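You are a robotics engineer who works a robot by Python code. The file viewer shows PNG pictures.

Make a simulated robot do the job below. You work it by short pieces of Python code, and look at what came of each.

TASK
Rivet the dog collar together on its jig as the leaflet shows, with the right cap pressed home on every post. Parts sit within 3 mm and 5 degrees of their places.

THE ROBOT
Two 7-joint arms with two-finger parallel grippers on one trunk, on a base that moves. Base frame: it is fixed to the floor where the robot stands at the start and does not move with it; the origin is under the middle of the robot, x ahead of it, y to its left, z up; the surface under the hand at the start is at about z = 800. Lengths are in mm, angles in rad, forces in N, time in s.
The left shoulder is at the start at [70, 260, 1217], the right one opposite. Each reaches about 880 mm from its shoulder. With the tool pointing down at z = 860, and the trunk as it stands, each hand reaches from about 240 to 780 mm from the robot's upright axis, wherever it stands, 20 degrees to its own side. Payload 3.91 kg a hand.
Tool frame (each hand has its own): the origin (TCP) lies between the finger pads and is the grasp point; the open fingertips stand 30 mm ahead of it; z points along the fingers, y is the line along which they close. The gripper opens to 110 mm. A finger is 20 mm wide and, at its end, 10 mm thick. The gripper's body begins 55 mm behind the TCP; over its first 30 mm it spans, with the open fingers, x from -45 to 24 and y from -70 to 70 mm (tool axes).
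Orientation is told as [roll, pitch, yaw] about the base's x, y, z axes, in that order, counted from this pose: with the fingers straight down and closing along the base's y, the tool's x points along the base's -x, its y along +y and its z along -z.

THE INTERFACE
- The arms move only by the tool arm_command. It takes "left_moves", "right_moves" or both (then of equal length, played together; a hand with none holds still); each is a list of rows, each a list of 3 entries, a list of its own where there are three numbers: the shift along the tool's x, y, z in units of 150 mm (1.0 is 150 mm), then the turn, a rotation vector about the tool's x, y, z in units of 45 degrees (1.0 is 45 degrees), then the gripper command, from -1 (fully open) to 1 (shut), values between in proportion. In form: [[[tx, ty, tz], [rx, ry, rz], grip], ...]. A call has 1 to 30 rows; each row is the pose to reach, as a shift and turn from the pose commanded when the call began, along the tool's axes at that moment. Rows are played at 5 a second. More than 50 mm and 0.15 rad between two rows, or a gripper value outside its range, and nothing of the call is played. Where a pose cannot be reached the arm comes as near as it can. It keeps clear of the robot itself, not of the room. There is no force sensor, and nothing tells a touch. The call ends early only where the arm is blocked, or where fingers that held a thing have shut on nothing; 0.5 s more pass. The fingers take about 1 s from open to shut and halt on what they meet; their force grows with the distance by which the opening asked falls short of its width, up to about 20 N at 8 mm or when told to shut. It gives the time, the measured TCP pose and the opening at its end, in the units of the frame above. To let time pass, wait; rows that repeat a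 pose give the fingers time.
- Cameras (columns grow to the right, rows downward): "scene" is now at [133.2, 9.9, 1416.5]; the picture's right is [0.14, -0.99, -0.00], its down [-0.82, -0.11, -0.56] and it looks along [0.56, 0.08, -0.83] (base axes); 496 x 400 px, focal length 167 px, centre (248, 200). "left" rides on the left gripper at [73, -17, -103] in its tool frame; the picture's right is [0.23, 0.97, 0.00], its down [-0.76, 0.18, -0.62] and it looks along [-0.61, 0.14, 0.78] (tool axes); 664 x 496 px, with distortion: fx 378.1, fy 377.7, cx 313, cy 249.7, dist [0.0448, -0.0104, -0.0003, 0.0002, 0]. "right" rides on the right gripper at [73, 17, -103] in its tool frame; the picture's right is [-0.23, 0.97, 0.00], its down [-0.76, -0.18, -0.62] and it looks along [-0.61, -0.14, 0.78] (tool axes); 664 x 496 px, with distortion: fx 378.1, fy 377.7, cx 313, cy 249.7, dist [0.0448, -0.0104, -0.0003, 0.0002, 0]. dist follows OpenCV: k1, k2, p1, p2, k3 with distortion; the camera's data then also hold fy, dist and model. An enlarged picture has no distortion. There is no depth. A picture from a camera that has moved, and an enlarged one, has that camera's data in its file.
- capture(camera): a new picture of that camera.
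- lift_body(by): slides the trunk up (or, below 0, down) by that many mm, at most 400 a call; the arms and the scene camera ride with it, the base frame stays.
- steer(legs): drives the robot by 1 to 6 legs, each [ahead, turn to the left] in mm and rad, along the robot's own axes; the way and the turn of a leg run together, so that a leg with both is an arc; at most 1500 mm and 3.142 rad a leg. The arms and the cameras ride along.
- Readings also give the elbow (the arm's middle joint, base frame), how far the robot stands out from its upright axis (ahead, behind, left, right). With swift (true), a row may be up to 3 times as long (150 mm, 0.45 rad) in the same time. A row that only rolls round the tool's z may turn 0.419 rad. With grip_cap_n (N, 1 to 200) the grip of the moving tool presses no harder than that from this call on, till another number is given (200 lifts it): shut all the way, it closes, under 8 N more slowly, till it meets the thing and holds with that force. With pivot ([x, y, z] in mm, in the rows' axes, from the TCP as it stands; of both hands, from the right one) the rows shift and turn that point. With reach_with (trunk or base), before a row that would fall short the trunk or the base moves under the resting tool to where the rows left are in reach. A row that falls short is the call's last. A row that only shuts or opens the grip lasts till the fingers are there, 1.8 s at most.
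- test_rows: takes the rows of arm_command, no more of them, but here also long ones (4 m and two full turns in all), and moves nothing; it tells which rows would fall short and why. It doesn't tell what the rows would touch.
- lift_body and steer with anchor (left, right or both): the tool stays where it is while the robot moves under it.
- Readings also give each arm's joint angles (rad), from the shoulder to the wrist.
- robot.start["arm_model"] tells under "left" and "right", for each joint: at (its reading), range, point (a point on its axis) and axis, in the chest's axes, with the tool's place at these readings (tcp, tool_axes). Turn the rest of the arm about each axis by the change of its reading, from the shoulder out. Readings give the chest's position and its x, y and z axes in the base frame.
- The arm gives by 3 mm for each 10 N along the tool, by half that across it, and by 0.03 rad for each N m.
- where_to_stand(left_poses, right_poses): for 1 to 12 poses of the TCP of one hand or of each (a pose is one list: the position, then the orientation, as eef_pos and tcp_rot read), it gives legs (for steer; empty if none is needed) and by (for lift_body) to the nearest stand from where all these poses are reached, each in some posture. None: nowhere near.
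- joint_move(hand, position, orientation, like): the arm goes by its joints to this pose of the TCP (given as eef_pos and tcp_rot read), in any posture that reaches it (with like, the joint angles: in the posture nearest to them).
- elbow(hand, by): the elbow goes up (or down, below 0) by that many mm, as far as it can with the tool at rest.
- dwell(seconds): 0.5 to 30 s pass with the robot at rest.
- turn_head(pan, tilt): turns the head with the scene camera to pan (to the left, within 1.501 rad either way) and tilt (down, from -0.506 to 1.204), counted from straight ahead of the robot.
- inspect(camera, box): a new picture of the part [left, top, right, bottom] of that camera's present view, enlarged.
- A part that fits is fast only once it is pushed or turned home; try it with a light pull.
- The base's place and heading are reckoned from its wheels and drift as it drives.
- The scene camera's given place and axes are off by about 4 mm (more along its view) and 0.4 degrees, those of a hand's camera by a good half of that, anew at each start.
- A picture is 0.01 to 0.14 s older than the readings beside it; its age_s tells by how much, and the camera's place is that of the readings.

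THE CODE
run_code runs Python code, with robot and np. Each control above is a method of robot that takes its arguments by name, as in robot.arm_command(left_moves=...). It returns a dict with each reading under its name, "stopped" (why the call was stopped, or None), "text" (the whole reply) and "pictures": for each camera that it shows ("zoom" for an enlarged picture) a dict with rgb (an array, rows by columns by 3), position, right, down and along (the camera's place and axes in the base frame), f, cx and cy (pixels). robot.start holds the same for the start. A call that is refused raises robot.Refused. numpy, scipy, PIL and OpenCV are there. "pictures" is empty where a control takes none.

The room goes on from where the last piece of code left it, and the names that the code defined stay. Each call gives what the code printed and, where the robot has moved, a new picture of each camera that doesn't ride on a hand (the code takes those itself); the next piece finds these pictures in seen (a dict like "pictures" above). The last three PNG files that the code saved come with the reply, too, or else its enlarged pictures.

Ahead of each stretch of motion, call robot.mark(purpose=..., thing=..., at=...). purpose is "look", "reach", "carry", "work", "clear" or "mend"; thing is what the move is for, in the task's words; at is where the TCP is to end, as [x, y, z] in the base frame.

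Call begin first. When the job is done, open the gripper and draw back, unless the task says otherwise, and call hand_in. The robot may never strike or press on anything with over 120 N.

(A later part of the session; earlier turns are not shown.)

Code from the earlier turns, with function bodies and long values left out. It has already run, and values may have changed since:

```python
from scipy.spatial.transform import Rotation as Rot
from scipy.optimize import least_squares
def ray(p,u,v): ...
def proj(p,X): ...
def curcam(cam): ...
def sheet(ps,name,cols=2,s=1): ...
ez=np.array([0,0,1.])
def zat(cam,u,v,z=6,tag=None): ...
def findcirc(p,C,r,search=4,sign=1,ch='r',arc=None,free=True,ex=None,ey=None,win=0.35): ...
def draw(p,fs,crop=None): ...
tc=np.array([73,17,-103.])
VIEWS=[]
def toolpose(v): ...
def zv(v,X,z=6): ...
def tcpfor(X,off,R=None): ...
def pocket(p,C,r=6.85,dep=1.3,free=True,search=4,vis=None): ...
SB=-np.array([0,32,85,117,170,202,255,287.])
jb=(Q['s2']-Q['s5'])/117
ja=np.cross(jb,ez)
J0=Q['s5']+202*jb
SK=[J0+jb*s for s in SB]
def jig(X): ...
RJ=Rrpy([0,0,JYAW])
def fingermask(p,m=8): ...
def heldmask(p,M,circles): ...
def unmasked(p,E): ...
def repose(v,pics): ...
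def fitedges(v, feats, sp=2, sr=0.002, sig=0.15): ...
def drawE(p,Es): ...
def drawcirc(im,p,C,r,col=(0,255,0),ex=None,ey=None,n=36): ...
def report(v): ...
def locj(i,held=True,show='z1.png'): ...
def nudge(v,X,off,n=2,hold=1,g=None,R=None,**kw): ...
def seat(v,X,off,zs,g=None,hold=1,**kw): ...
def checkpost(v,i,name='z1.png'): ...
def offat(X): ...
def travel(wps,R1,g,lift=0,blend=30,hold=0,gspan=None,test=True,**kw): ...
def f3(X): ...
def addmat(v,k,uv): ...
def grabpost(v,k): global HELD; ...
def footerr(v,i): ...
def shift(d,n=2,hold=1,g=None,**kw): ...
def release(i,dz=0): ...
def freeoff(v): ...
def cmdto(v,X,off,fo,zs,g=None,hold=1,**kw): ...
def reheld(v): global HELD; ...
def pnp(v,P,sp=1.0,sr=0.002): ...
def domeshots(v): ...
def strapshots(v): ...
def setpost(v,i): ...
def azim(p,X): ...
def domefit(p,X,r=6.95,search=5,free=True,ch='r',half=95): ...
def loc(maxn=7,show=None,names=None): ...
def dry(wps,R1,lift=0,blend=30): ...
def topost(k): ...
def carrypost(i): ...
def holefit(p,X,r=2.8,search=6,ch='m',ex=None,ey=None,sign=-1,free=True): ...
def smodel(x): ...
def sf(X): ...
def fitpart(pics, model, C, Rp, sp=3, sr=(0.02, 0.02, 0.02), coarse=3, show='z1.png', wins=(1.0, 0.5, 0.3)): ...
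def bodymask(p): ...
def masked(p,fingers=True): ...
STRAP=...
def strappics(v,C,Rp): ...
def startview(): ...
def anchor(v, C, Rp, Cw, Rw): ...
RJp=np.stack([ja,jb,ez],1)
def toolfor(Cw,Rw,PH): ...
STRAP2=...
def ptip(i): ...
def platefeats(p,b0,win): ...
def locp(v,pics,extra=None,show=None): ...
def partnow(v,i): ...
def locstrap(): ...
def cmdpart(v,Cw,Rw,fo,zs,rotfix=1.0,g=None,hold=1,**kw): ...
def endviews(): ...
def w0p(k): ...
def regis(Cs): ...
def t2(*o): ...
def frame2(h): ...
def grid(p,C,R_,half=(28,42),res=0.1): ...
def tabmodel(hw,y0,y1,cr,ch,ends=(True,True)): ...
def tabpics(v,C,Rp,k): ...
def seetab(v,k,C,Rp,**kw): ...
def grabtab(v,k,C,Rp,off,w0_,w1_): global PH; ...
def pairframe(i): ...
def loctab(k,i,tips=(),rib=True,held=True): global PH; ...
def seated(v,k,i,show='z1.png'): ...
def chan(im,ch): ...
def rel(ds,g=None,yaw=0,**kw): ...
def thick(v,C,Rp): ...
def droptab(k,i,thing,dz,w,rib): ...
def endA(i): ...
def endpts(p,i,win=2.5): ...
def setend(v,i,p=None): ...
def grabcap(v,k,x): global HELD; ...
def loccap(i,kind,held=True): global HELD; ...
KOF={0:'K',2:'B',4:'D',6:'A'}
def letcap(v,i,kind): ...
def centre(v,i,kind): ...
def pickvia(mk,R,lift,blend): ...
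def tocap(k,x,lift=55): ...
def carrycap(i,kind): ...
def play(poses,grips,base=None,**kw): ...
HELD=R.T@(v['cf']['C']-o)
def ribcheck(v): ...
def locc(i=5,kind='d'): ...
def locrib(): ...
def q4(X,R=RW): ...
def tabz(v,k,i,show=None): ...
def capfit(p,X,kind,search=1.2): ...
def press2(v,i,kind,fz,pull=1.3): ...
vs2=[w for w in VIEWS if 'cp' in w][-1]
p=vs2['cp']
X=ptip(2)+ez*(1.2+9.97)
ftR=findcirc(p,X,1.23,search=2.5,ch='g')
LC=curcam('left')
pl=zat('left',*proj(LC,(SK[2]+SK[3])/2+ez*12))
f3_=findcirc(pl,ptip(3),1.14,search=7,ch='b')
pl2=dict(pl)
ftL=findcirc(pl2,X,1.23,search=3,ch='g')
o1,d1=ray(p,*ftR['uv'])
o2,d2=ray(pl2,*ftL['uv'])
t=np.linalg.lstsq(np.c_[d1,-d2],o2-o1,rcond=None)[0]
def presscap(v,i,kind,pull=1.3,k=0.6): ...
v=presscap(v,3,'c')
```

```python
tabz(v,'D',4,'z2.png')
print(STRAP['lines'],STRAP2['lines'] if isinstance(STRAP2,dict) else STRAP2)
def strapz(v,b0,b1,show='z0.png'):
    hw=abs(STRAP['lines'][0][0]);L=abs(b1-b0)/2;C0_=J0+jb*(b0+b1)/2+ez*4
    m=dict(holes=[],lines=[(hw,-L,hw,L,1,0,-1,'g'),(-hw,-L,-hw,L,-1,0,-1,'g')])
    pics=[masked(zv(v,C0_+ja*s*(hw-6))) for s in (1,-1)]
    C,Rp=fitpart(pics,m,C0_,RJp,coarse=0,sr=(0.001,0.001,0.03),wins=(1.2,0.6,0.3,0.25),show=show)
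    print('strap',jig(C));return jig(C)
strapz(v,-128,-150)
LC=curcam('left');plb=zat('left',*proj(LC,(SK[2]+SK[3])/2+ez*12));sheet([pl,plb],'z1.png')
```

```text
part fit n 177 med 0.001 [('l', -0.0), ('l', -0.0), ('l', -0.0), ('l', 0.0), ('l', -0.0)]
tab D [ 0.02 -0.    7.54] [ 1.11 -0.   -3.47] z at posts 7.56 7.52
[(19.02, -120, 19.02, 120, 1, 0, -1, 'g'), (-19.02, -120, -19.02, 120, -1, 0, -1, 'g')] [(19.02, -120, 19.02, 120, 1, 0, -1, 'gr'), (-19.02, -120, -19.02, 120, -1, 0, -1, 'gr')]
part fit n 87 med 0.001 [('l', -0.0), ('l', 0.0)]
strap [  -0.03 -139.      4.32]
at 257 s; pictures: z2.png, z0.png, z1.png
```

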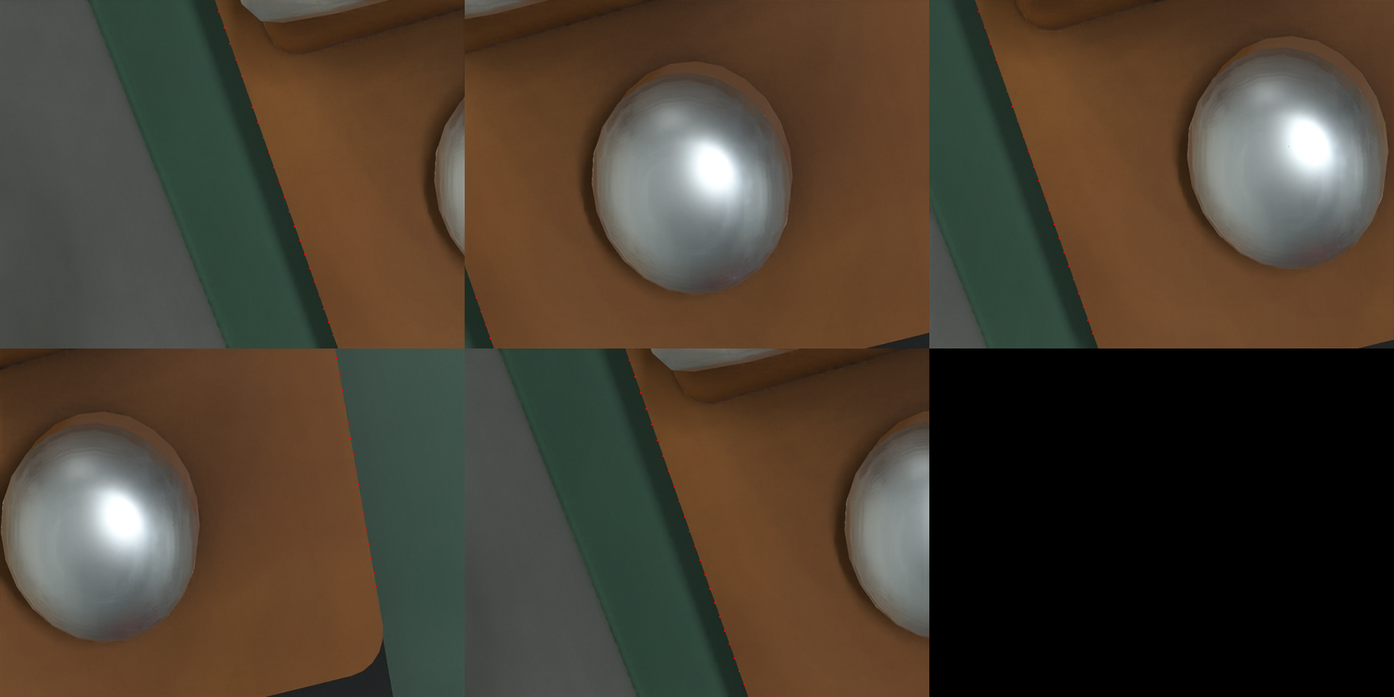

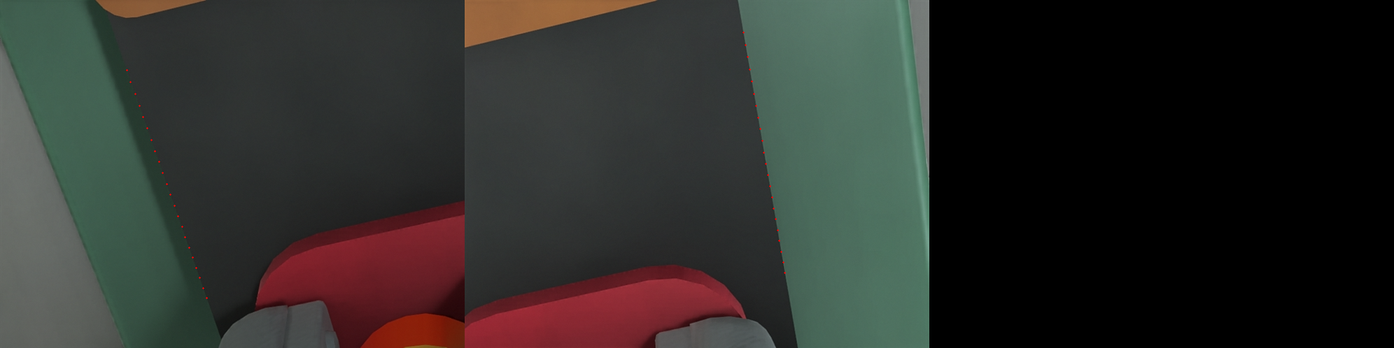

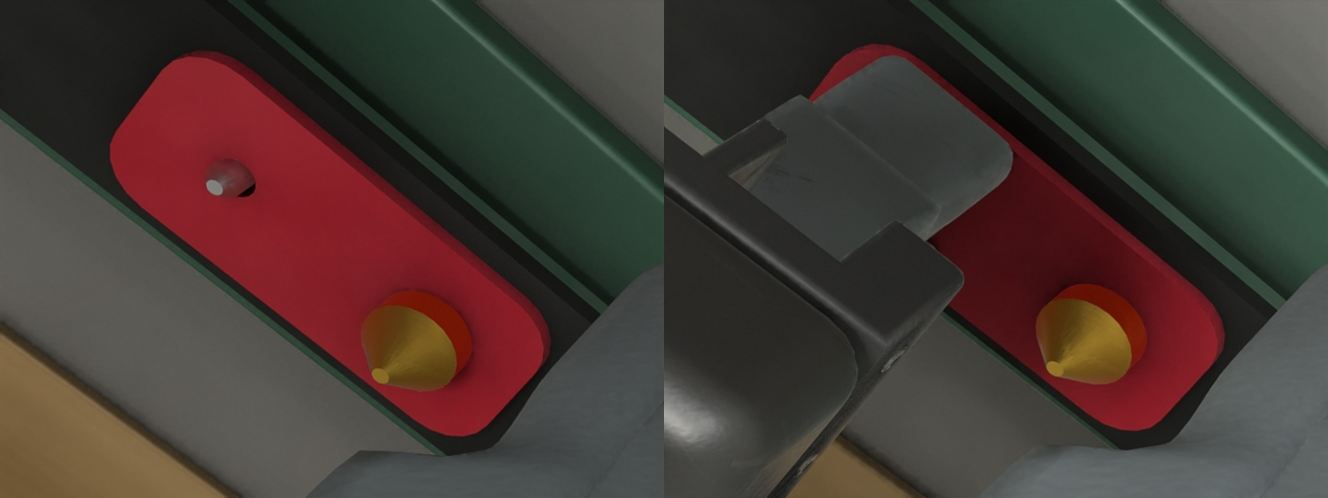

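```python
v=letcap(v,3,'c');tabz(v,'D',4);strapz(v,-128,-150,None)
```

```text
t 257.4 abz [426.35 204.66 858.3 ] err [ 0.56 -0.55 -3.4 ] rot [0.003, 0.003, 1.727] w 26.5 q [ 1.62  0.17 -1.98  1.82 -1.18 -0.05  2.27] ch [7.2, 6.3, 1215.8] ["right joints allow a turn about the tool's z of: [0.698, -5.411]"]
locj [   0.33 -116.38   37.9 ] [ 3.94 -2.28 -2.44] n 350 med 0.001 read-vis [ 1.44  0.04 -0.13] cam-vis [-0.02 -0.48 -0.09] cmd-vis [0.87 0.59 3.27]
cap - home (if centred along the strap) [ 0.02 -0.    1.64] q 0.98
part fit n 166 med 0.000 [('l', 0.0), ('l', -0.0), ('l', 0.02), ('l', -0.0), ('l', -0.0), ('l', -0.0), ('l', -0.0)]
tab B [-0.07  0.31  7.63] [  2.59   0.   -13.61] z at posts 7.68 7.59
part fit n 174 med 0.000 [('l', -0.0), ('l', 0.0), ('l', -0.0), ('l', -0.0), ('l', -0.0)]
tab D [ 0.07 -0.    7.18] [ 0.35  0.   -3.56] z at posts 7.19 7.18
part fit n 85 med 0.000 [('l', 0.0), ('l', 0.0)]
strap [   0.01 -139.      3.96]
at 257 s; pictures: scene, z1.png
```

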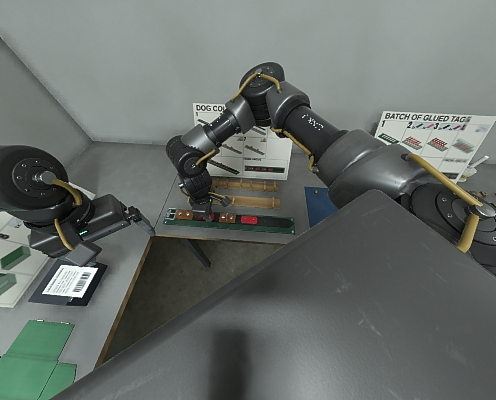

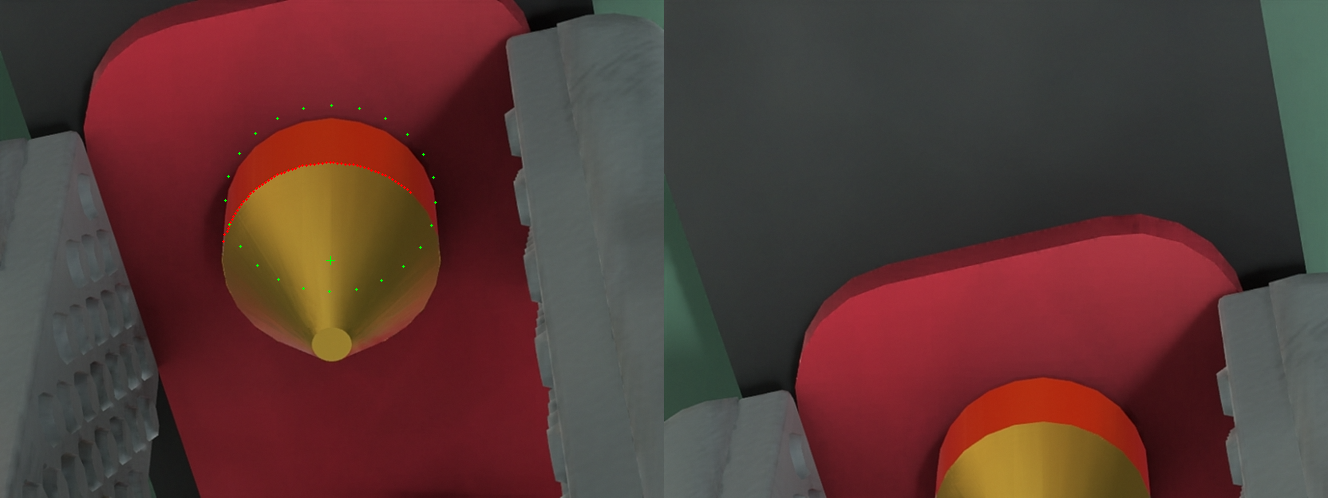

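```python
vs3=v
v=tocap('c2',0.6,lift=56)
v=grabcap(v,'c2',0.6)
LC=curcam('left');plb=zat('left',*proj(LC,(SK[2]+SK[3])/2+ez*12))
X2=ptip(2)+ez*11.17+ja*0.55+jb*0.85;X3=ptip(3)+ez*11.17
f2_=findcirc(plb,X2+ja*4,1.23,search=4,ch='g');pl2=dict(plb);pl2['position']=np.array(plb['position'])-(f2_['C']-X2)
ftL=findcirc(pl2,X3,1.23,search=3,ch='g');p=vs3['cp'];ftR=findcirc(p,X3,1.23,search=2.5,ch='g')
o1,d1=ray(p,*ftR['uv']);o2,d2=ray(pl2,*ftL['uv']);t=np.linalg.lstsq(np.c_[d1,-d2],o2-o1,rcond=None)[0]
print(f2_['q'],ftL['q'],ftR['q'],(o1+t[0]*d1-X3)@RJp,(o2+t[1]*d2-X3)@RJp)
sheet([draw(plb,[f2_,ftL]),draw(p,[ftR])],'z1.png')
```

```text
t 261.9 abz [ 502.23 -329.69  839.  ] err [-0.36 -2.25 -2.44] rot [-0.004, 0.004, 1.747] w 26.5 q [ 1.49  1.8  -1.98  2.17 -1.15 -0.26  0.93] ch [7.9, 6.3, 1213.5] ["right joints allow a turn about the tool's z of: [1.92, -3.84]"]
loc [ 501.83 -328.7   839.07] [-0.76 -0.01 -2.34] ['c2t', 'c2'] err px 0.07 read-vis [ 0.4  -0.99 -0.07] cam-vis [-0.16 -1.32 -0.52]
cap in tool [-0.11  0.58 29.87]
t 263.1 abz [ 500.53 -328.97  835.2 ] err [ 0.02 -0.99  0.1 ] rot [-0.001, 0.003, 1.747] w 12.9 q [ 1.48  1.79 -1.99  2.17 -1.13 -0.26  0.94] ch [7.8, 6.2, 1213.5] ["right joints allow a turn about the tool's z of: [1.92, -3.84]"]
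loc [ 498.72 -328.17  834.8 ] [ 2.29 -0.51 -1.21] [] err px 0.00 read-vis [ 1.81 -0.8   0.4 ] cam-vis [0. 0. 0.]
held rim [ 1.58 -0.79 25.59] q 0.82 expected [ 0.43 -0.75 25.59]
0.9166666666666666 0.9333333333333333 0.825 [0.2  0.87 0.27] [0.23 0.89 0.29]
at 263 s; pictures: scene, z0.png, z1.png
```

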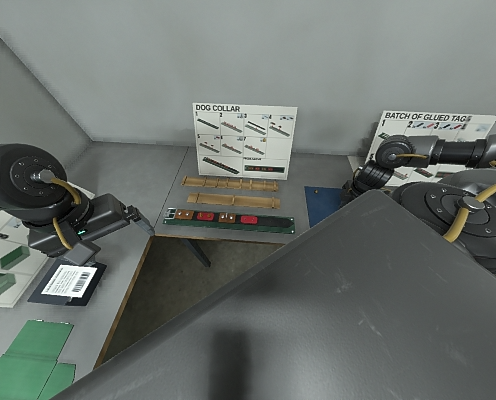

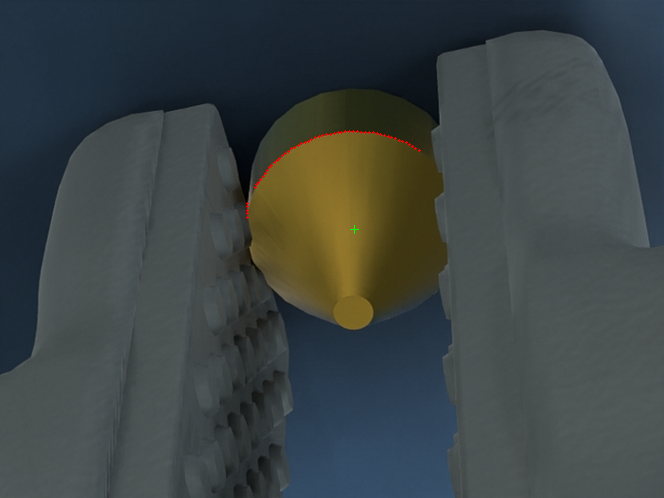

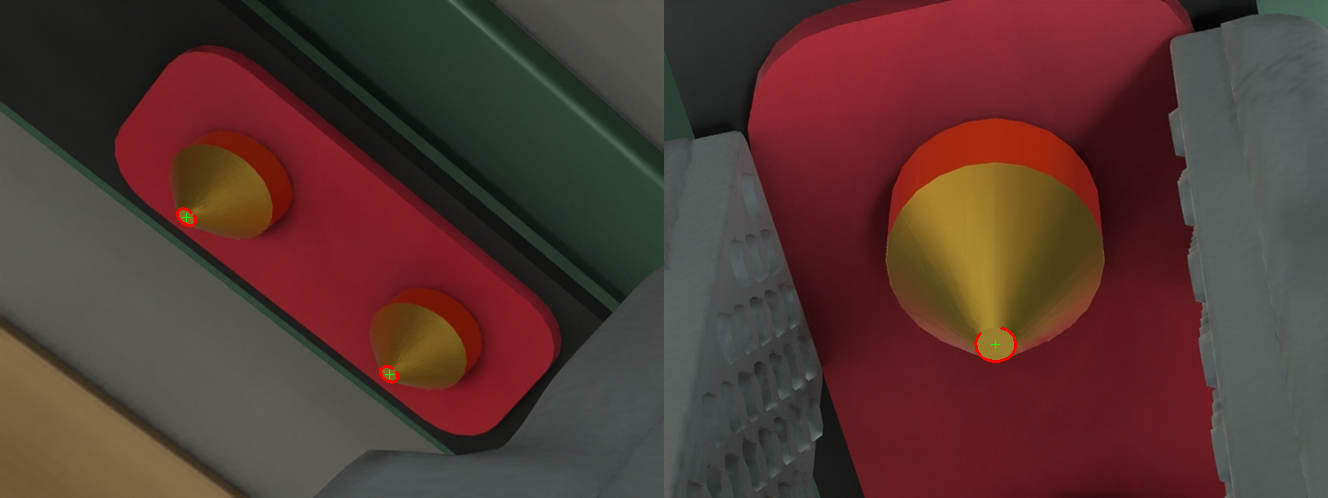

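```python
HELD=tc+(HELD-tc)*(25.45-tc[2])/(HELD[2]-tc[2]);print(HELD)
v=carrycap(6,'c');tabz(v,'A',6);strapz(v,-305,-325,None)
```

```text
[ 1.66 -0.77 25.45]
t 266.6 abz [421.12  67.91 869.7 ] err [-1.64 -1.51 -1.98] rot [0.001, 0.005, 1.729] w 12.4 q [ 1.62  0.46 -1.98  2.28 -1.25 -0.22  2.42] ch [5.9, 5.3, 1214.4] ["right joints allow a turn about the tool's z of: [0.524, -5.411]"]
locj [  -2.04 -254.34   47.96] [5.57 2.02 0.17] n 399 med 0.001 read-vis [1.21 1.17 1.21] cam-vis [ 0.17 -0.6   0.18] cmd-vis [2.85 2.68 3.19]
rim in tool [ 1.66 -0.67 27.13] q 0.94 | cap bottom - home [-1.34 -0.86  7.83] tips above tab 10.96 nb tip [0.08 0.01 0.  ]
part fit n 223 med 0.000 [('l', -0.0), ('l', -0.0), ('l', 0.0), ('l', 0.0), ('l', 0.0), ('l', 0.02), ('l', 0.0), ('l', -0.0), ('l', 0.0), ('l', 0.0)]
tab A [-0.32  0.36  7.46] [ 2.37  0.1  -0.62] z at posts 7.50 7.42
part fit n 49 med 0.018 [('l', 0.0), ('l', -0.0)]
strap [  -0.6  -315.      9.92]
at 267 s; pictures: scene, z1.png
```

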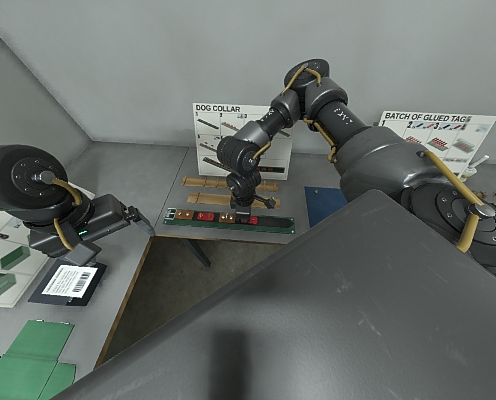

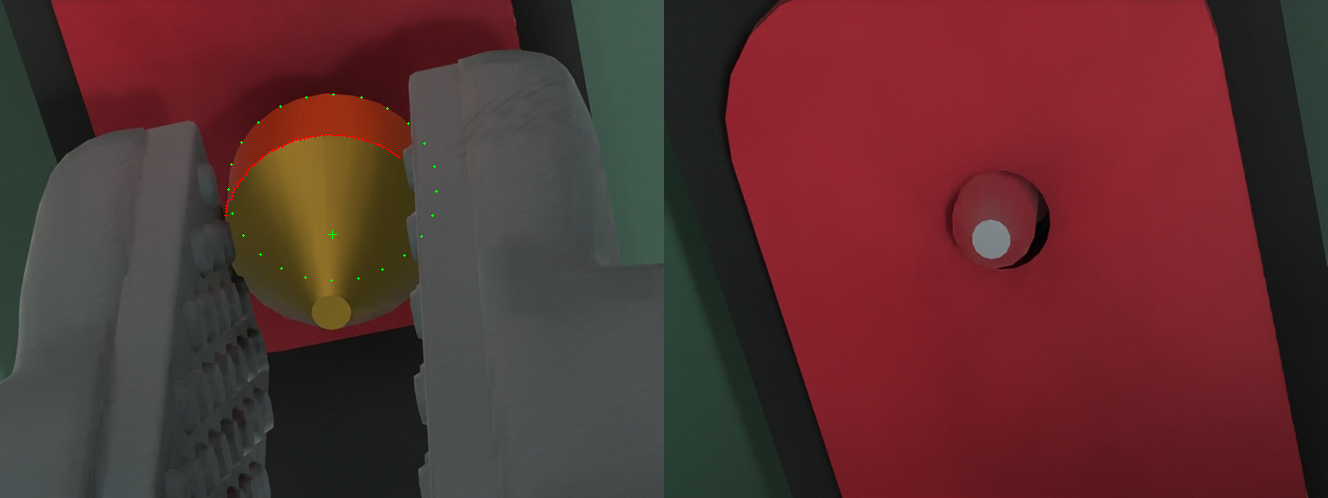

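```python
def spikepose(v,T0,show='z0.png'):
    o,R=toolpose(v);p=zv(v,o+R@T0);a_=p['rgb'].astype(np.float32)
    def mk(h): q=dict(p);q['rgb']=np.repeat(np.clip(h,0,255)[...,None],3,2).astype(np.uint8);return q
    X=o+R@T0;fr=capfit(p,X,'c',search=2)
    ft=findcirc(p,fr['C']+ez*9.97,1.23,search=1.5,ch='g',free=False)
    fb=findcirc(mk(255-600*(a_[...,2]+1)/(a_[...,0]+8)),fr['C']-ez*6,7.01,search=0.8,ch='g',arc=[215,325],free=False)
    print([round(f['q'],2) for f in (fr,ft,fb)])
    D=[]
    for f,h,r in ((fr,0,7.01),(ft,-9.97,1.23),(fb,6,7.01)):
        dirs=np.array([ray(p,*uv)[1] for uv in f['E']])@R;D.append((dirs,h,r))
    def F(x):
        Rr=Rot.from_rotvec([x[3],x[4],0]).as_matrix();res=[]
        for d,h,r in D:
            oo=(tc-x[:3])@Rr;dd=d@Rr;P=oo+dd*((h-oo[2])/dd[:,2:3]);res.append(np.hypot(P[:,0],P[:,1])-r)
        return np.r_[np.concatenate(res)/0.15,(x[1]+0.75)/0.04,x[3]/0.005]
    s=least_squares(F,np.r_[T0,0,0],x_scale='jac');print('rim',s.x[:3],'tilt deg',np.degrees(s.x[3:]),'sd',np.sqrt(np.diag(np.linalg.inv(s.jac.T@s.jac))),'rms %.3f'%(np.std(s.fun[:-2])*0.15))
    sheet([draw(p,[fr,ft,fb])],show,cols=1,s=1.8);return s.x
sp_=spikepose(v,v['rim'])
SC=curcam('scene');sheet([zat('scene',*proj(SC,SK[6]+ez*15))],'z1.png',cols=1,s=2.5)
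```

```text
[np.float64(0.94), np.float64(0.8), np.float64(0.96)]
rim [ 1.44 -0.76 27.88] tilt deg [-0.06  0.31] sd [0.14 0.04 0.29 0.   0.  ] rms 0.023
at 267 s; pictures: z0.png, z1.png
```

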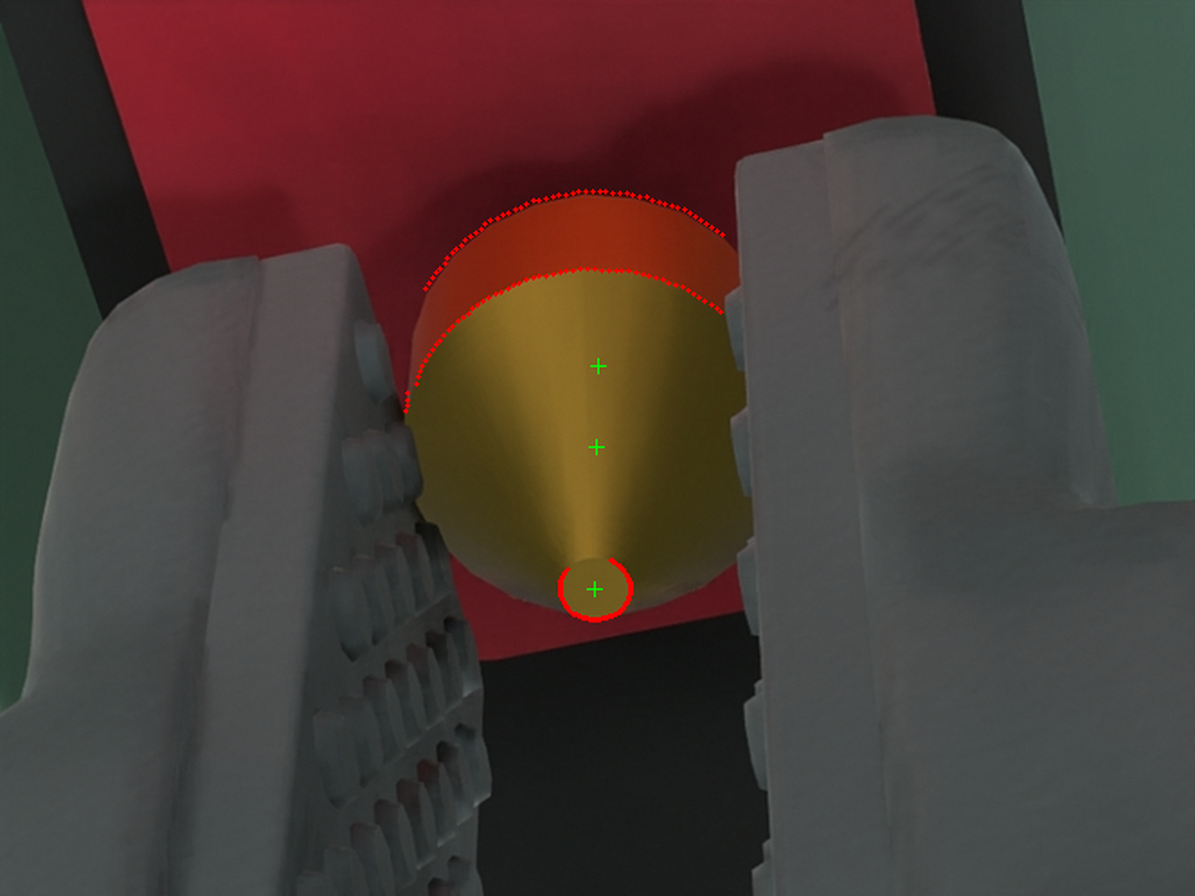

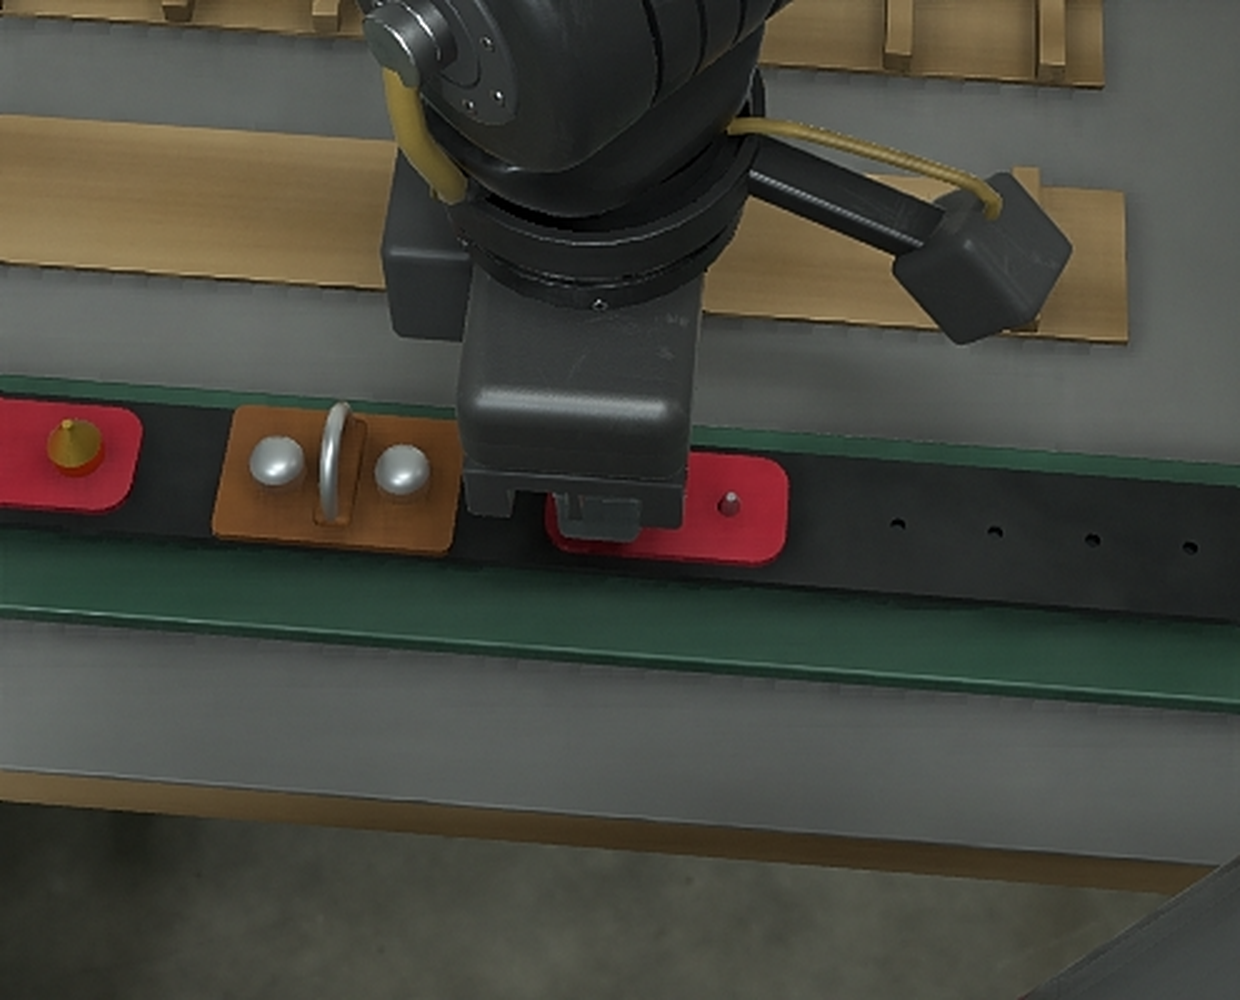

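```python
HELD=np.array([1.5,-0.75,27.6])
v=loccap(6,'c');v=centre(v,6,'c')
```

```text
locj [  -2.03 -254.34   47.96] [5.58 1.9  0.13] n 399 med 0.001 read-vis [1.21 1.17 1.21] cam-vis [ 0.17 -0.6   0.18] cmd-vis [2.85 2.68 3.19]
rim in tool [ 1.5  -0.77 27.67] q 0.94 | cap bottom - home [-1.24 -0.7   7.29] tips above tab 10.96 nb tip [0.08 0.01 0.  ]
t 267.3 abz [423.28  67.51 866.9 ] err [-0.53 -2.41 -3.39] rot [0.001, 0.005, 1.729] w 12.4 q [ 1.61  0.46 -1.98  2.27 -1.24 -0.22  2.41] ch [5.7, 5.6, 1214.4] ["right joints allow a turn about the tool's z of: [0.524, -5.236]"]
locj [  -0.37 -253.55   46.08] [ 3.94  3.58 -1.07] n 396 med 0.001 read-vis [1.69 0.02 0.29] cam-vis [ 0.87 -0.4  -0.42] cmd-vis [2.23 2.43 3.68]
rim in tool [ 1.5  -0.77 27.67] q 0.92 | cap bottom - home [0.48 0.03 5.41] tips above tab 9.08 nb tip [0.05 0.01 0.  ]
at 267 s; pictures: scene, z1.png
```

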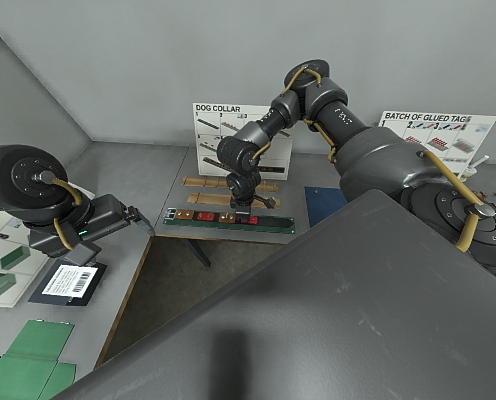

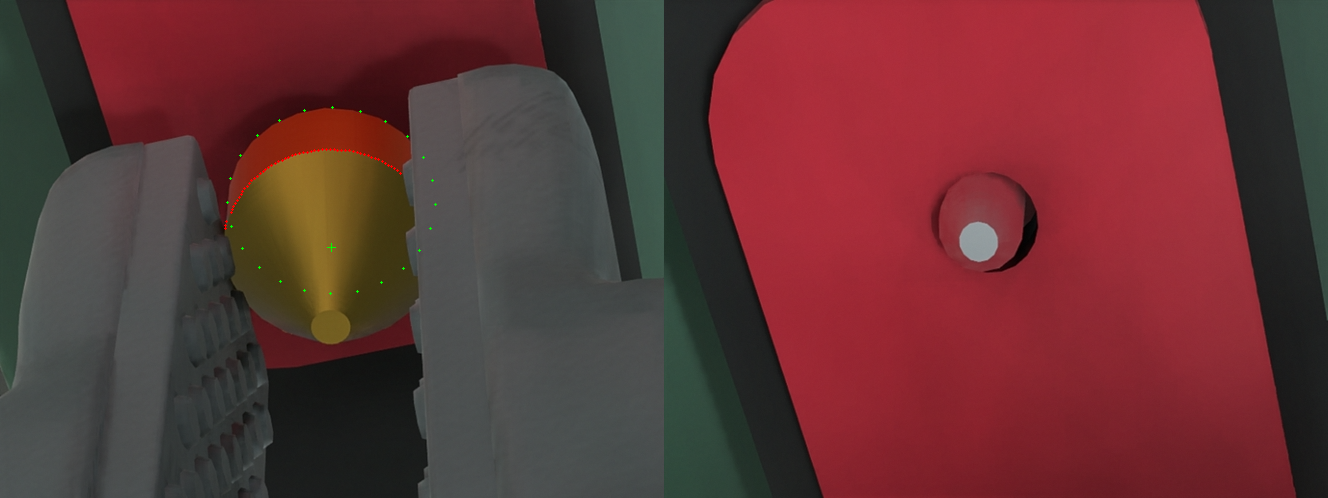

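```python
_capfit3=capfit
def capfit(p,X,kind,search=1.2): return _capfit3(p,X,kind,max(search,2.3) if kind=='c' else search)
def press2(v,i,kind,fz,pull=1.3):
    e=v['e'].copy();i0=i//2*2
    if 'tip' in v: e[0]-=v['tip']@ja
    od=6+max(v['rim'][2]-25.7,0)
    rel([(-0.65*e[0],-0.65*e[1],-od*f) for f in (0.33,0.7,1,1)])
    v=loccap(i,kind);v['contact']=True;tabz(v,KOF[i0],i0);strapz(v,SB[i]-12,SB[i]-36,None);assert v['e'][2]<0.5
    up=(0.5*fz+0.5*2.7+0.4)-(v['cmd'][0]-toolpose(v)[0])[2]+pull
    rel([(0,0,up*f) for f in (0.45,0.8,1,1)])
    v=loccap(i,kind);v['contact']=True;tabz(v,KOF[i0],i0);strapz(v,SB[i]-12,SB[i]-36,'z2.png');return v
print(SB)
v=presscap(v,6,'c')
```

```text
[  -0.  -32.  -85. -117. -170. -202. -255. -287.]
t 268.6 abz [423.52  68.28 861.7 ] err [-0.03 -1.62 -0.7 ] rot [0.002, 0.007, 1.731] w 12.4 q [ 1.6   0.46 -1.99  2.26 -1.24 -0.23  2.39] ch [5.4, 5.3, 1214.5] ["right joints allow a turn about the tool's z of: [0.524, -5.236]"]
locj [  -0.39 -253.16   40.51] [ 3.65  4.24 -1.07] n 387 med 0.001 read-vis [1.95 0.4  0.65] cam-vis [-0.16 -0.62  1.16] cmd-vis [1.98 2.03 1.35]
rim in tool [ 1.5  -0.77 27.66] q 0.90 | cap bottom - home [ 0.47  0.39 -0.14] tips above tab 3.51 nb tip [-0.01 -0.    0.  ]
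t 269.4 abz [422.5   68.78 859.5 ] err [-0.75 -0.88  5.06] rot [-0.001, 0.003, 1.73] w 12.5 q [ 1.59  0.46 -1.99  2.25 -1.24 -0.24  2.38] ch [4.7, 4.6, 1215.1] ["right joints allow a turn about the tool's z of: [0.524, -5.236]"]
locj [  -0.38 -252.79   37.66] [2.54 1.28 0.33] n 383 med 0.001 read-vis [0.91 0.52 1.31] cam-vis [-0.4   0.93 -0.07] cmd-vis [ 1.66  1.4  -3.76]
rim in tool [ 1.5  -0.84 25.41] q 0.83 | cap bottom - home [ 0.59  0.87 -0.75] tips above tab 0.66 nb tip [0.01 0.   0.  ]
part fit n 159 med 0.001 [('l', 0.0), ('l', -0.0), ('l', -0.0), ('l', 0.0), ('l', -0.0), ('l', -0.02), ('l', 0.0), ('l', -0.02), ('l', 0.0)]
tab A [-0.09  0.36  7.38] [-2.82  0.01 -1.25] z at posts 7.34 7.43
part fit n 96 med 0.001 [('l', -0.0), ('l', 0.0)]
strap [  -0.39 -279.      4.05]
t 270.3 abz [422.05  67.43 861.6 ] err [-1.19 -2.23 -1.24] rot [0.001, 0.005, 1.73] w 12.5 q [ 1.59  0.46 -1.99  2.26 -1.24 -0.24  2.4 ] ch [6.3, 6.5, 1213.6] ["right joints allow a turn about the tool's z of: [0.524, -5.236]"]
locj [  -0.92 -253.88   38.64] [ 1.7   2.72 -1.58] n 385 med 0.001 read-vis [1.02 0.26 2.43] cam-vis [ 0.35 -0.1   0.3 ] cmd-vis [2.22 2.49 3.67]
rim in tool [ 1.5  -0.85 25.4 ] q 0.84 | cap bottom - home [ 0.08 -0.27  0.23] tips above tab 1.64 nb tip [-0.06 -0.01  0.  ]
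part fit n 161 med 0.001 [('l', 0.0), ('l', 0.0), ('l', -0.0), ('l', -0.0), ('l', 0.0), ('l', 0.0), ('l', -0.02), ('l', 0.0)]
tab A [-0.5   0.05  8.11] [-5.21 -0.01 -3.38] z at posts 8.03 8.19
part fit n 95 med 0.001 [('l', -0.0), ('l', -0.0)]
strap [  -0.76 -279.      4.75]
at 270 s; pictures: scene, z1.png, z2.png
```

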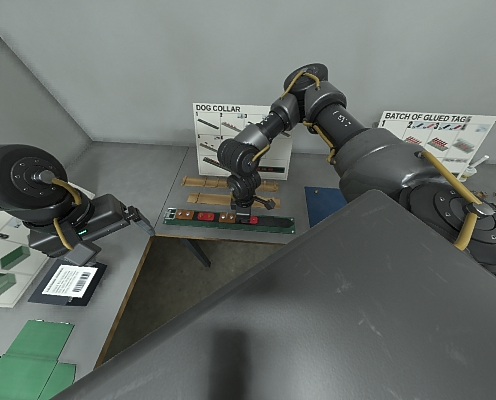

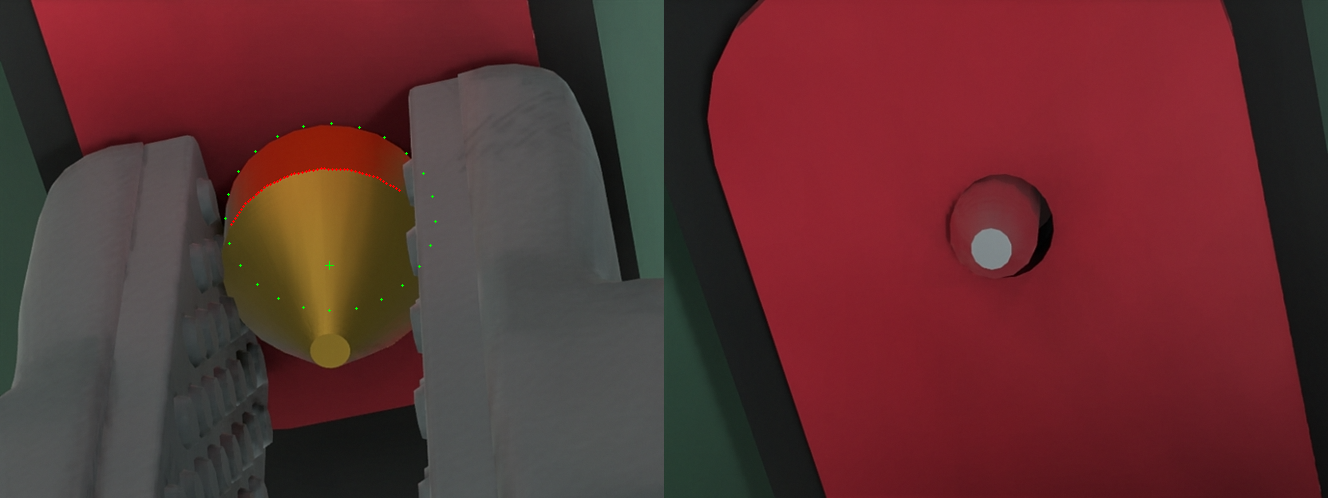

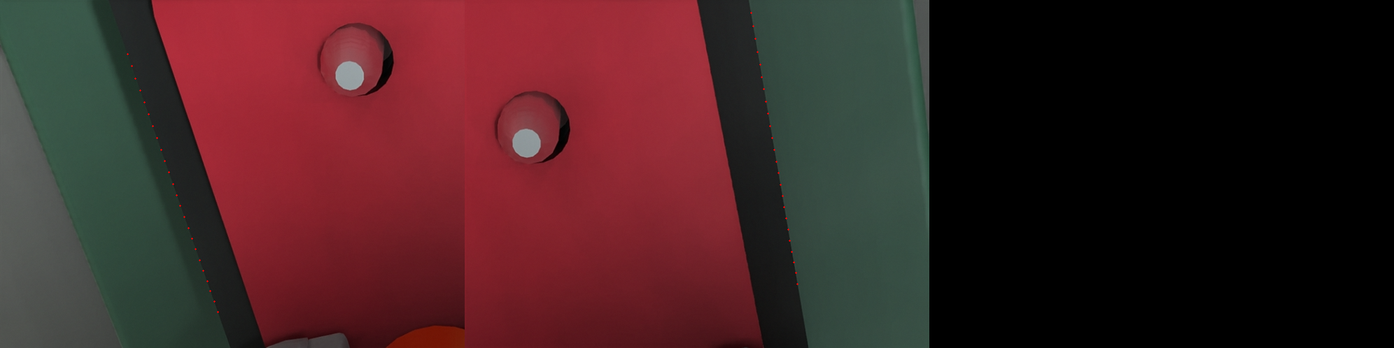

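```python
v['e'][2]=0.85
v=letcap(v,6,'c');vs6=v;sp6=spikepose(v,np.array([1.9,-0.75,24.8]),'z2.png') if False else None
v=tocap('c0',0.3,lift=38)
v=grabcap(v,'c0',0.3)
```

```text
t 271.4 abz [420.9   67.84 857.9 ] err [-2.34 -1.82 -3.49] rot [-0.005, 0.002, 1.728] w 26.9 q [ 1.59  0.45 -1.99  2.26 -1.25 -0.25  2.4 ] ch [6.3, 6.2, 1213.8] ["right joints allow a turn about the tool's z of: [0.524, -5.236]"]
locj [  -1.39 -253.73   38.03] [-2.67  1.26 -0.76] n 325 med 0.001 read-vis [ 0.34  0.51 -0.66] cam-vis [ 0.5  -0.89  0.59] cmd-vis [2.68 2.33 2.83]
cap - home (if centred along the strap) [-0.06  0.   -0.25] q 1.00
part fit n 160 med 0.001 [('l', -0.0), ('l', -0.0), ('l', 0.0), ('l', 0.0), ('l', -0.0), ('l', 0.02), ('l', -0.02), ('l', -0.04), ('l', -0.0)]
tab A [-0.15  0.15  7.46] [-1.8   0.01 -1.56] z at posts 7.43 7.49
tab end 6 -14.98 0.014
t 275.5 abz [ 591.49 -240.15  839.5 ] err [-0.87 -2.51 -2.11] rot [-0.002, 0.0, 1.746] w 26.9 q [ 1.6   1.45 -2.05  1.96 -1.15 -0.17  1.1 ] ch [7.1, 5.3, 1219.6] ["right joints allow a turn about the tool's z of: [1.745, -4.014]"]
loc [ 590.14 -238.74  838.86] [-0.25 -2.16 -2.6 ] ['c0t', 'c0'] err px 0.11 read-vis [ 1.35 -1.41  0.64] cam-vis [-0.21 -0.17  0.18]
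cap in tool [ 0.12 -1.3  29.66]
t 276.6 abz [ 590.68 -240.71  835.9 ] err [-0.01 -2.16  0.8 ] rot [-0.007, 0.0, 1.747] w 12.8 q [ 1.59  1.45 -2.05  1.96 -1.13 -0.18  1.1 ] ch [7.0, 5.3, 1219.6] ["right joints allow a turn about the tool's z of: [1.92, -4.014]"]
loc [ 590.6  -240.67  835.42] [-4.56 -2.   -3.48] [] err px 0.00 read-vis [ 0.08 -0.05  0.48] cam-vis [0. 0. 0.]
held rim [-0.2  -0.7  26.23] q 0.85 expected [-1.82 -0.75 26.23]
at 277 s; pictures: scene, z1.png, z0.png
```

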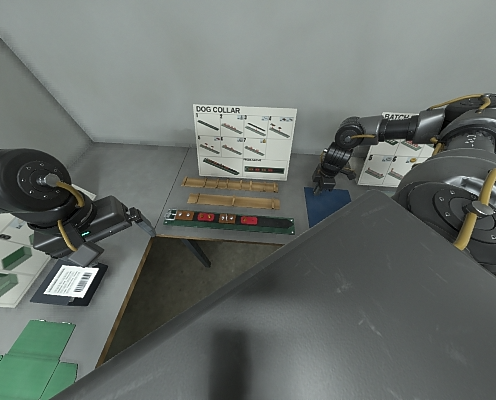

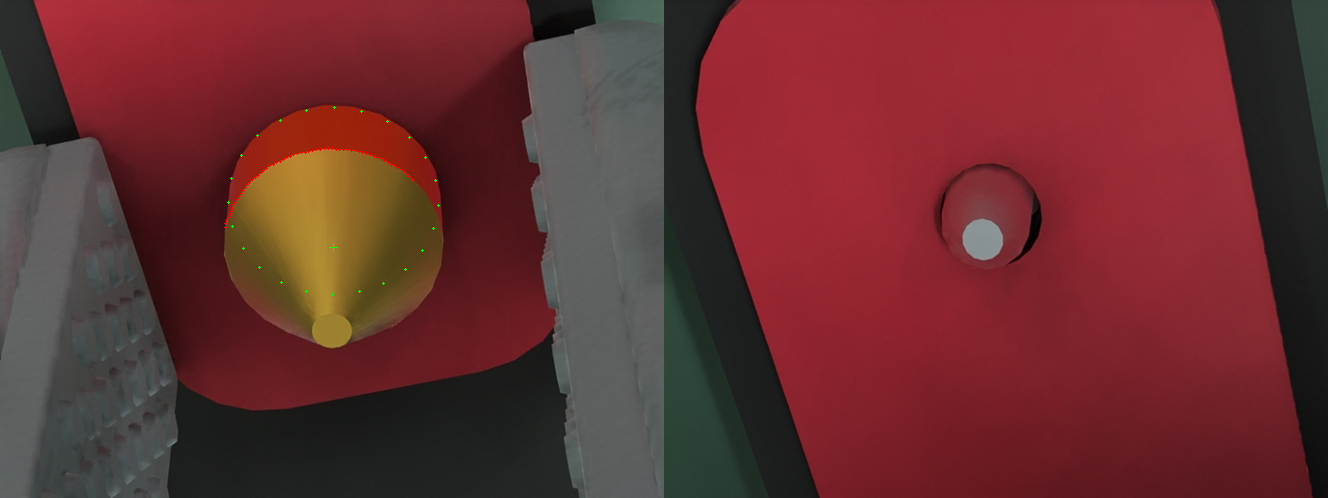

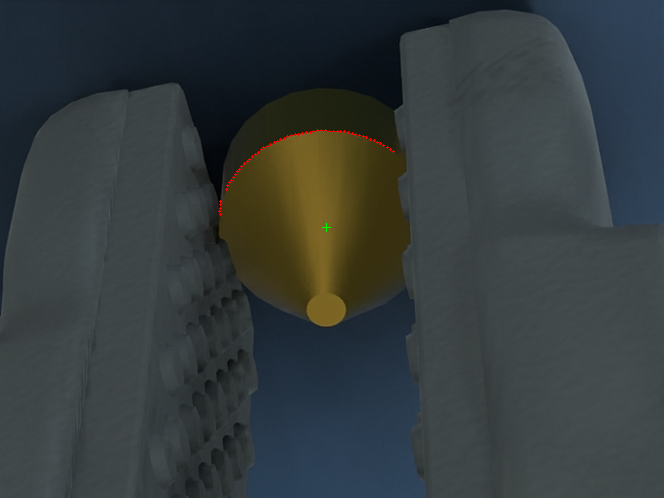

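```python
v=carrycap(7,'c');sp_=spikepose(v,v['rim']);strapz(v,SB[7]-12,SB[7]-36,'z2.png')
```

```text
t 279.7 abz [423.41  32.84 869.9 ] err [ 0.83 -2.99 -2.69] rot [-0.003, -0.002, 1.729] w 12.9 q [ 1.64  0.52 -2.08  2.36 -1.19 -0.29  2.41] ch [7.1, 5.2, 1219.5] ["right joints allow a turn about the tool's z of: [0.524, -5.236]"]
locj [   0.66 -288.17   48.17] [-2.01 -6.14 -2.72] n 405 med 0.002 read-vis [ 1.46 -0.02  1.2 ] cam-vis [-0.22  0.18  1.  ] cmd-vis [0.63 2.97 3.89]
rim in tool [-0.2  -0.66 26.39] q 0.90 | cap bottom - home [ 1.59 -0.57  8.78] tips above tab 11.17 nb tip None
[np.float64(0.89), np.float64(0.82), np.float64(0.87)]
rim [-0.43 -0.75 26.9 ] tilt deg [-0.04  0.7 ] sd [0.15 0.04 0.3  0.   0.  ] rms 0.027
part fit n 96 med 0.000 [('l', -0.0), ('l', 0.0)]
strap [  -0.53 -311.      4.15]
at 280 s; pictures: scene, z1.png, z0.png, z2.png
```

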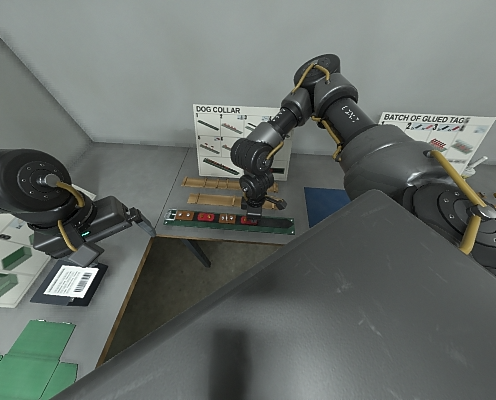

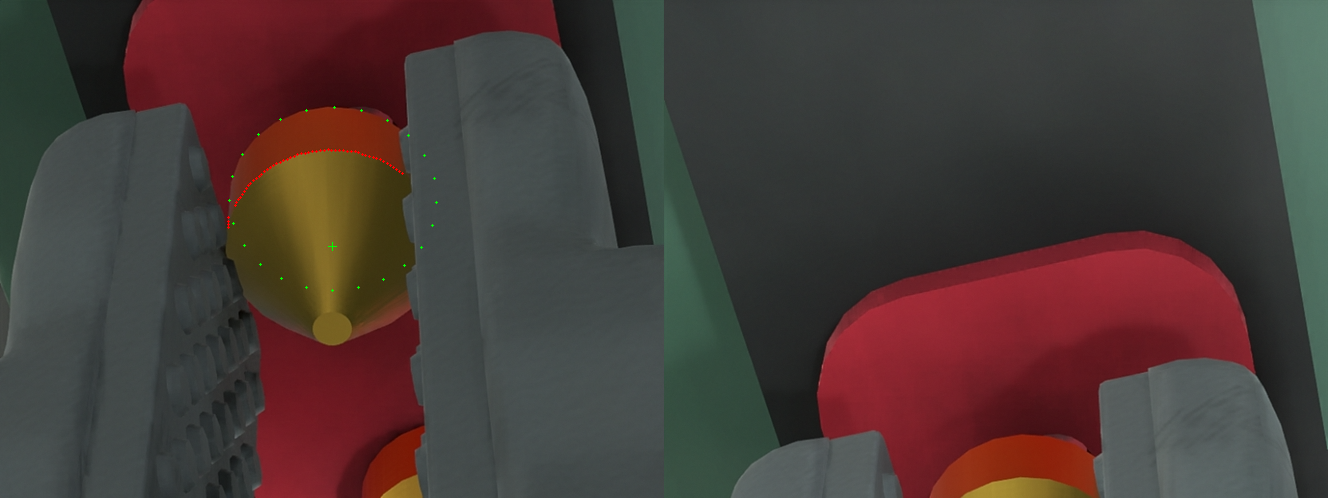

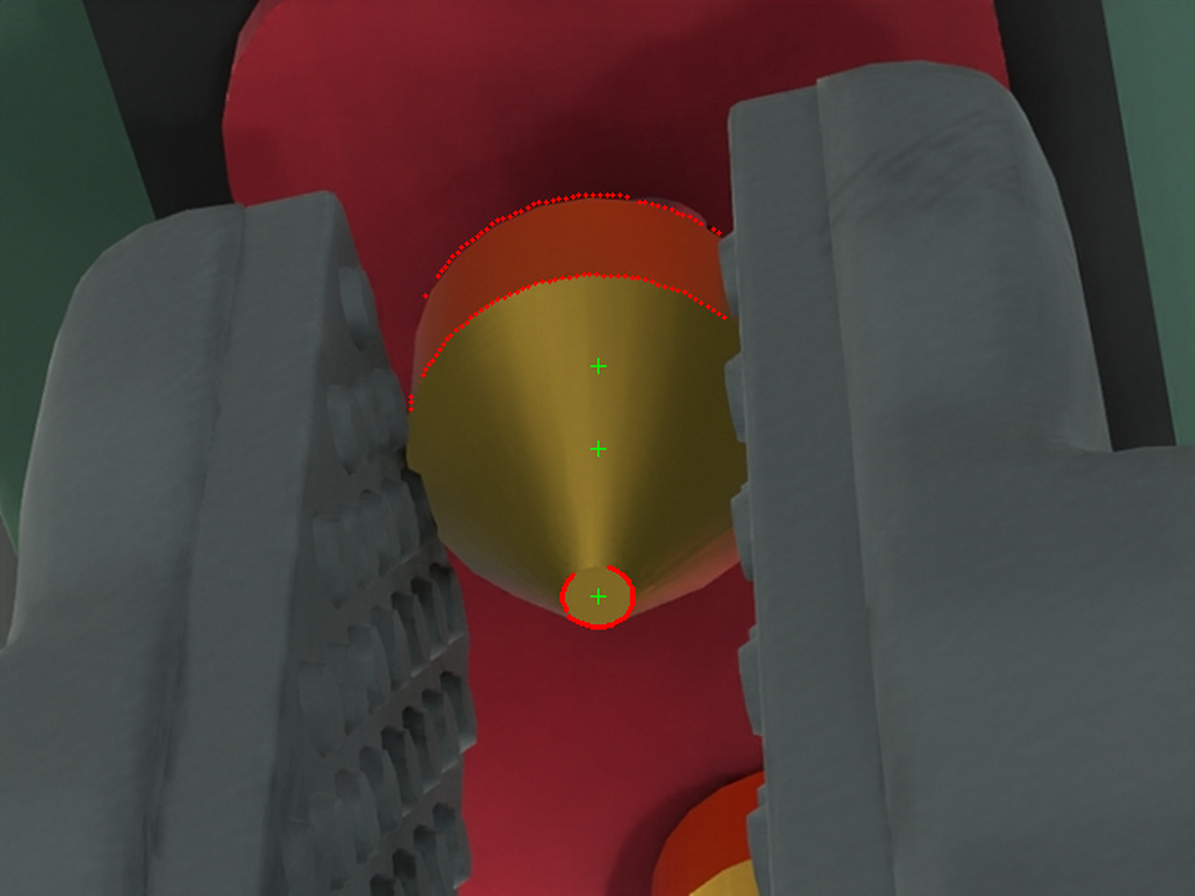

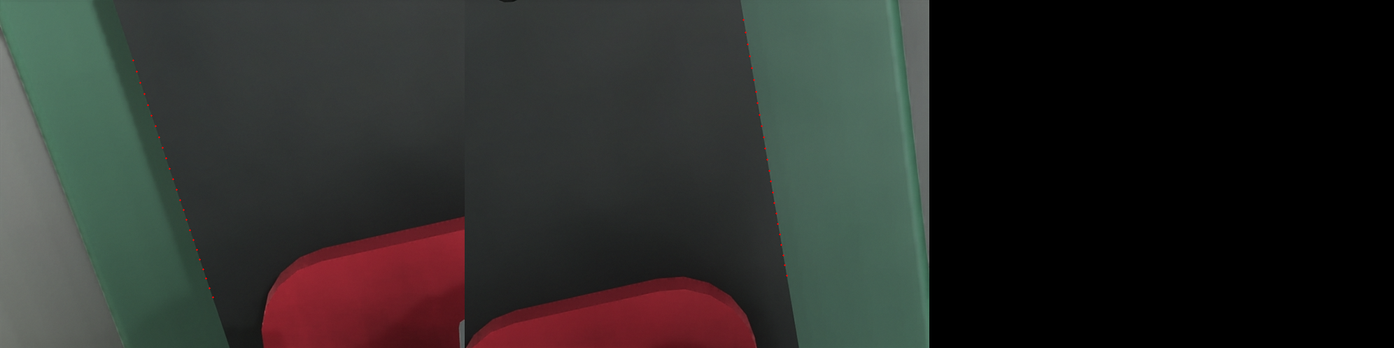

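```python
v['e'][0]*=0.65;v['e'][1]*=0.6
v=centre(v,7,'c')
```

```text
t 280.7 abz [421.1   34.68 867.6 ] err [-0.66 -1.43 -2.11] rot [-0.003, -0.001, 1.729] w 12.9 q [ 1.64  0.52 -2.08  2.36 -1.19 -0.29  2.41] ch [6.9, 5.5, 1219.6] ["right joints allow a turn about the tool's z of: [0.524, -5.236]"]
locj [  -0.78 -287.36   46.67] [-1.31 -4.53 -2.64] n 406 med 0.002 read-vis [0.57 0.98 0.4 ] cam-vis [ 0.14  0.69 -0.34] cmd-vis [1.23 2.41 2.51]
rim in tool [-0.2  -0.66 26.38] q 0.89 | cap bottom - home [0.14 0.18 7.29] tips above tab 9.67 nb tip None
at 281 s; pictures: scene, z1.png
```

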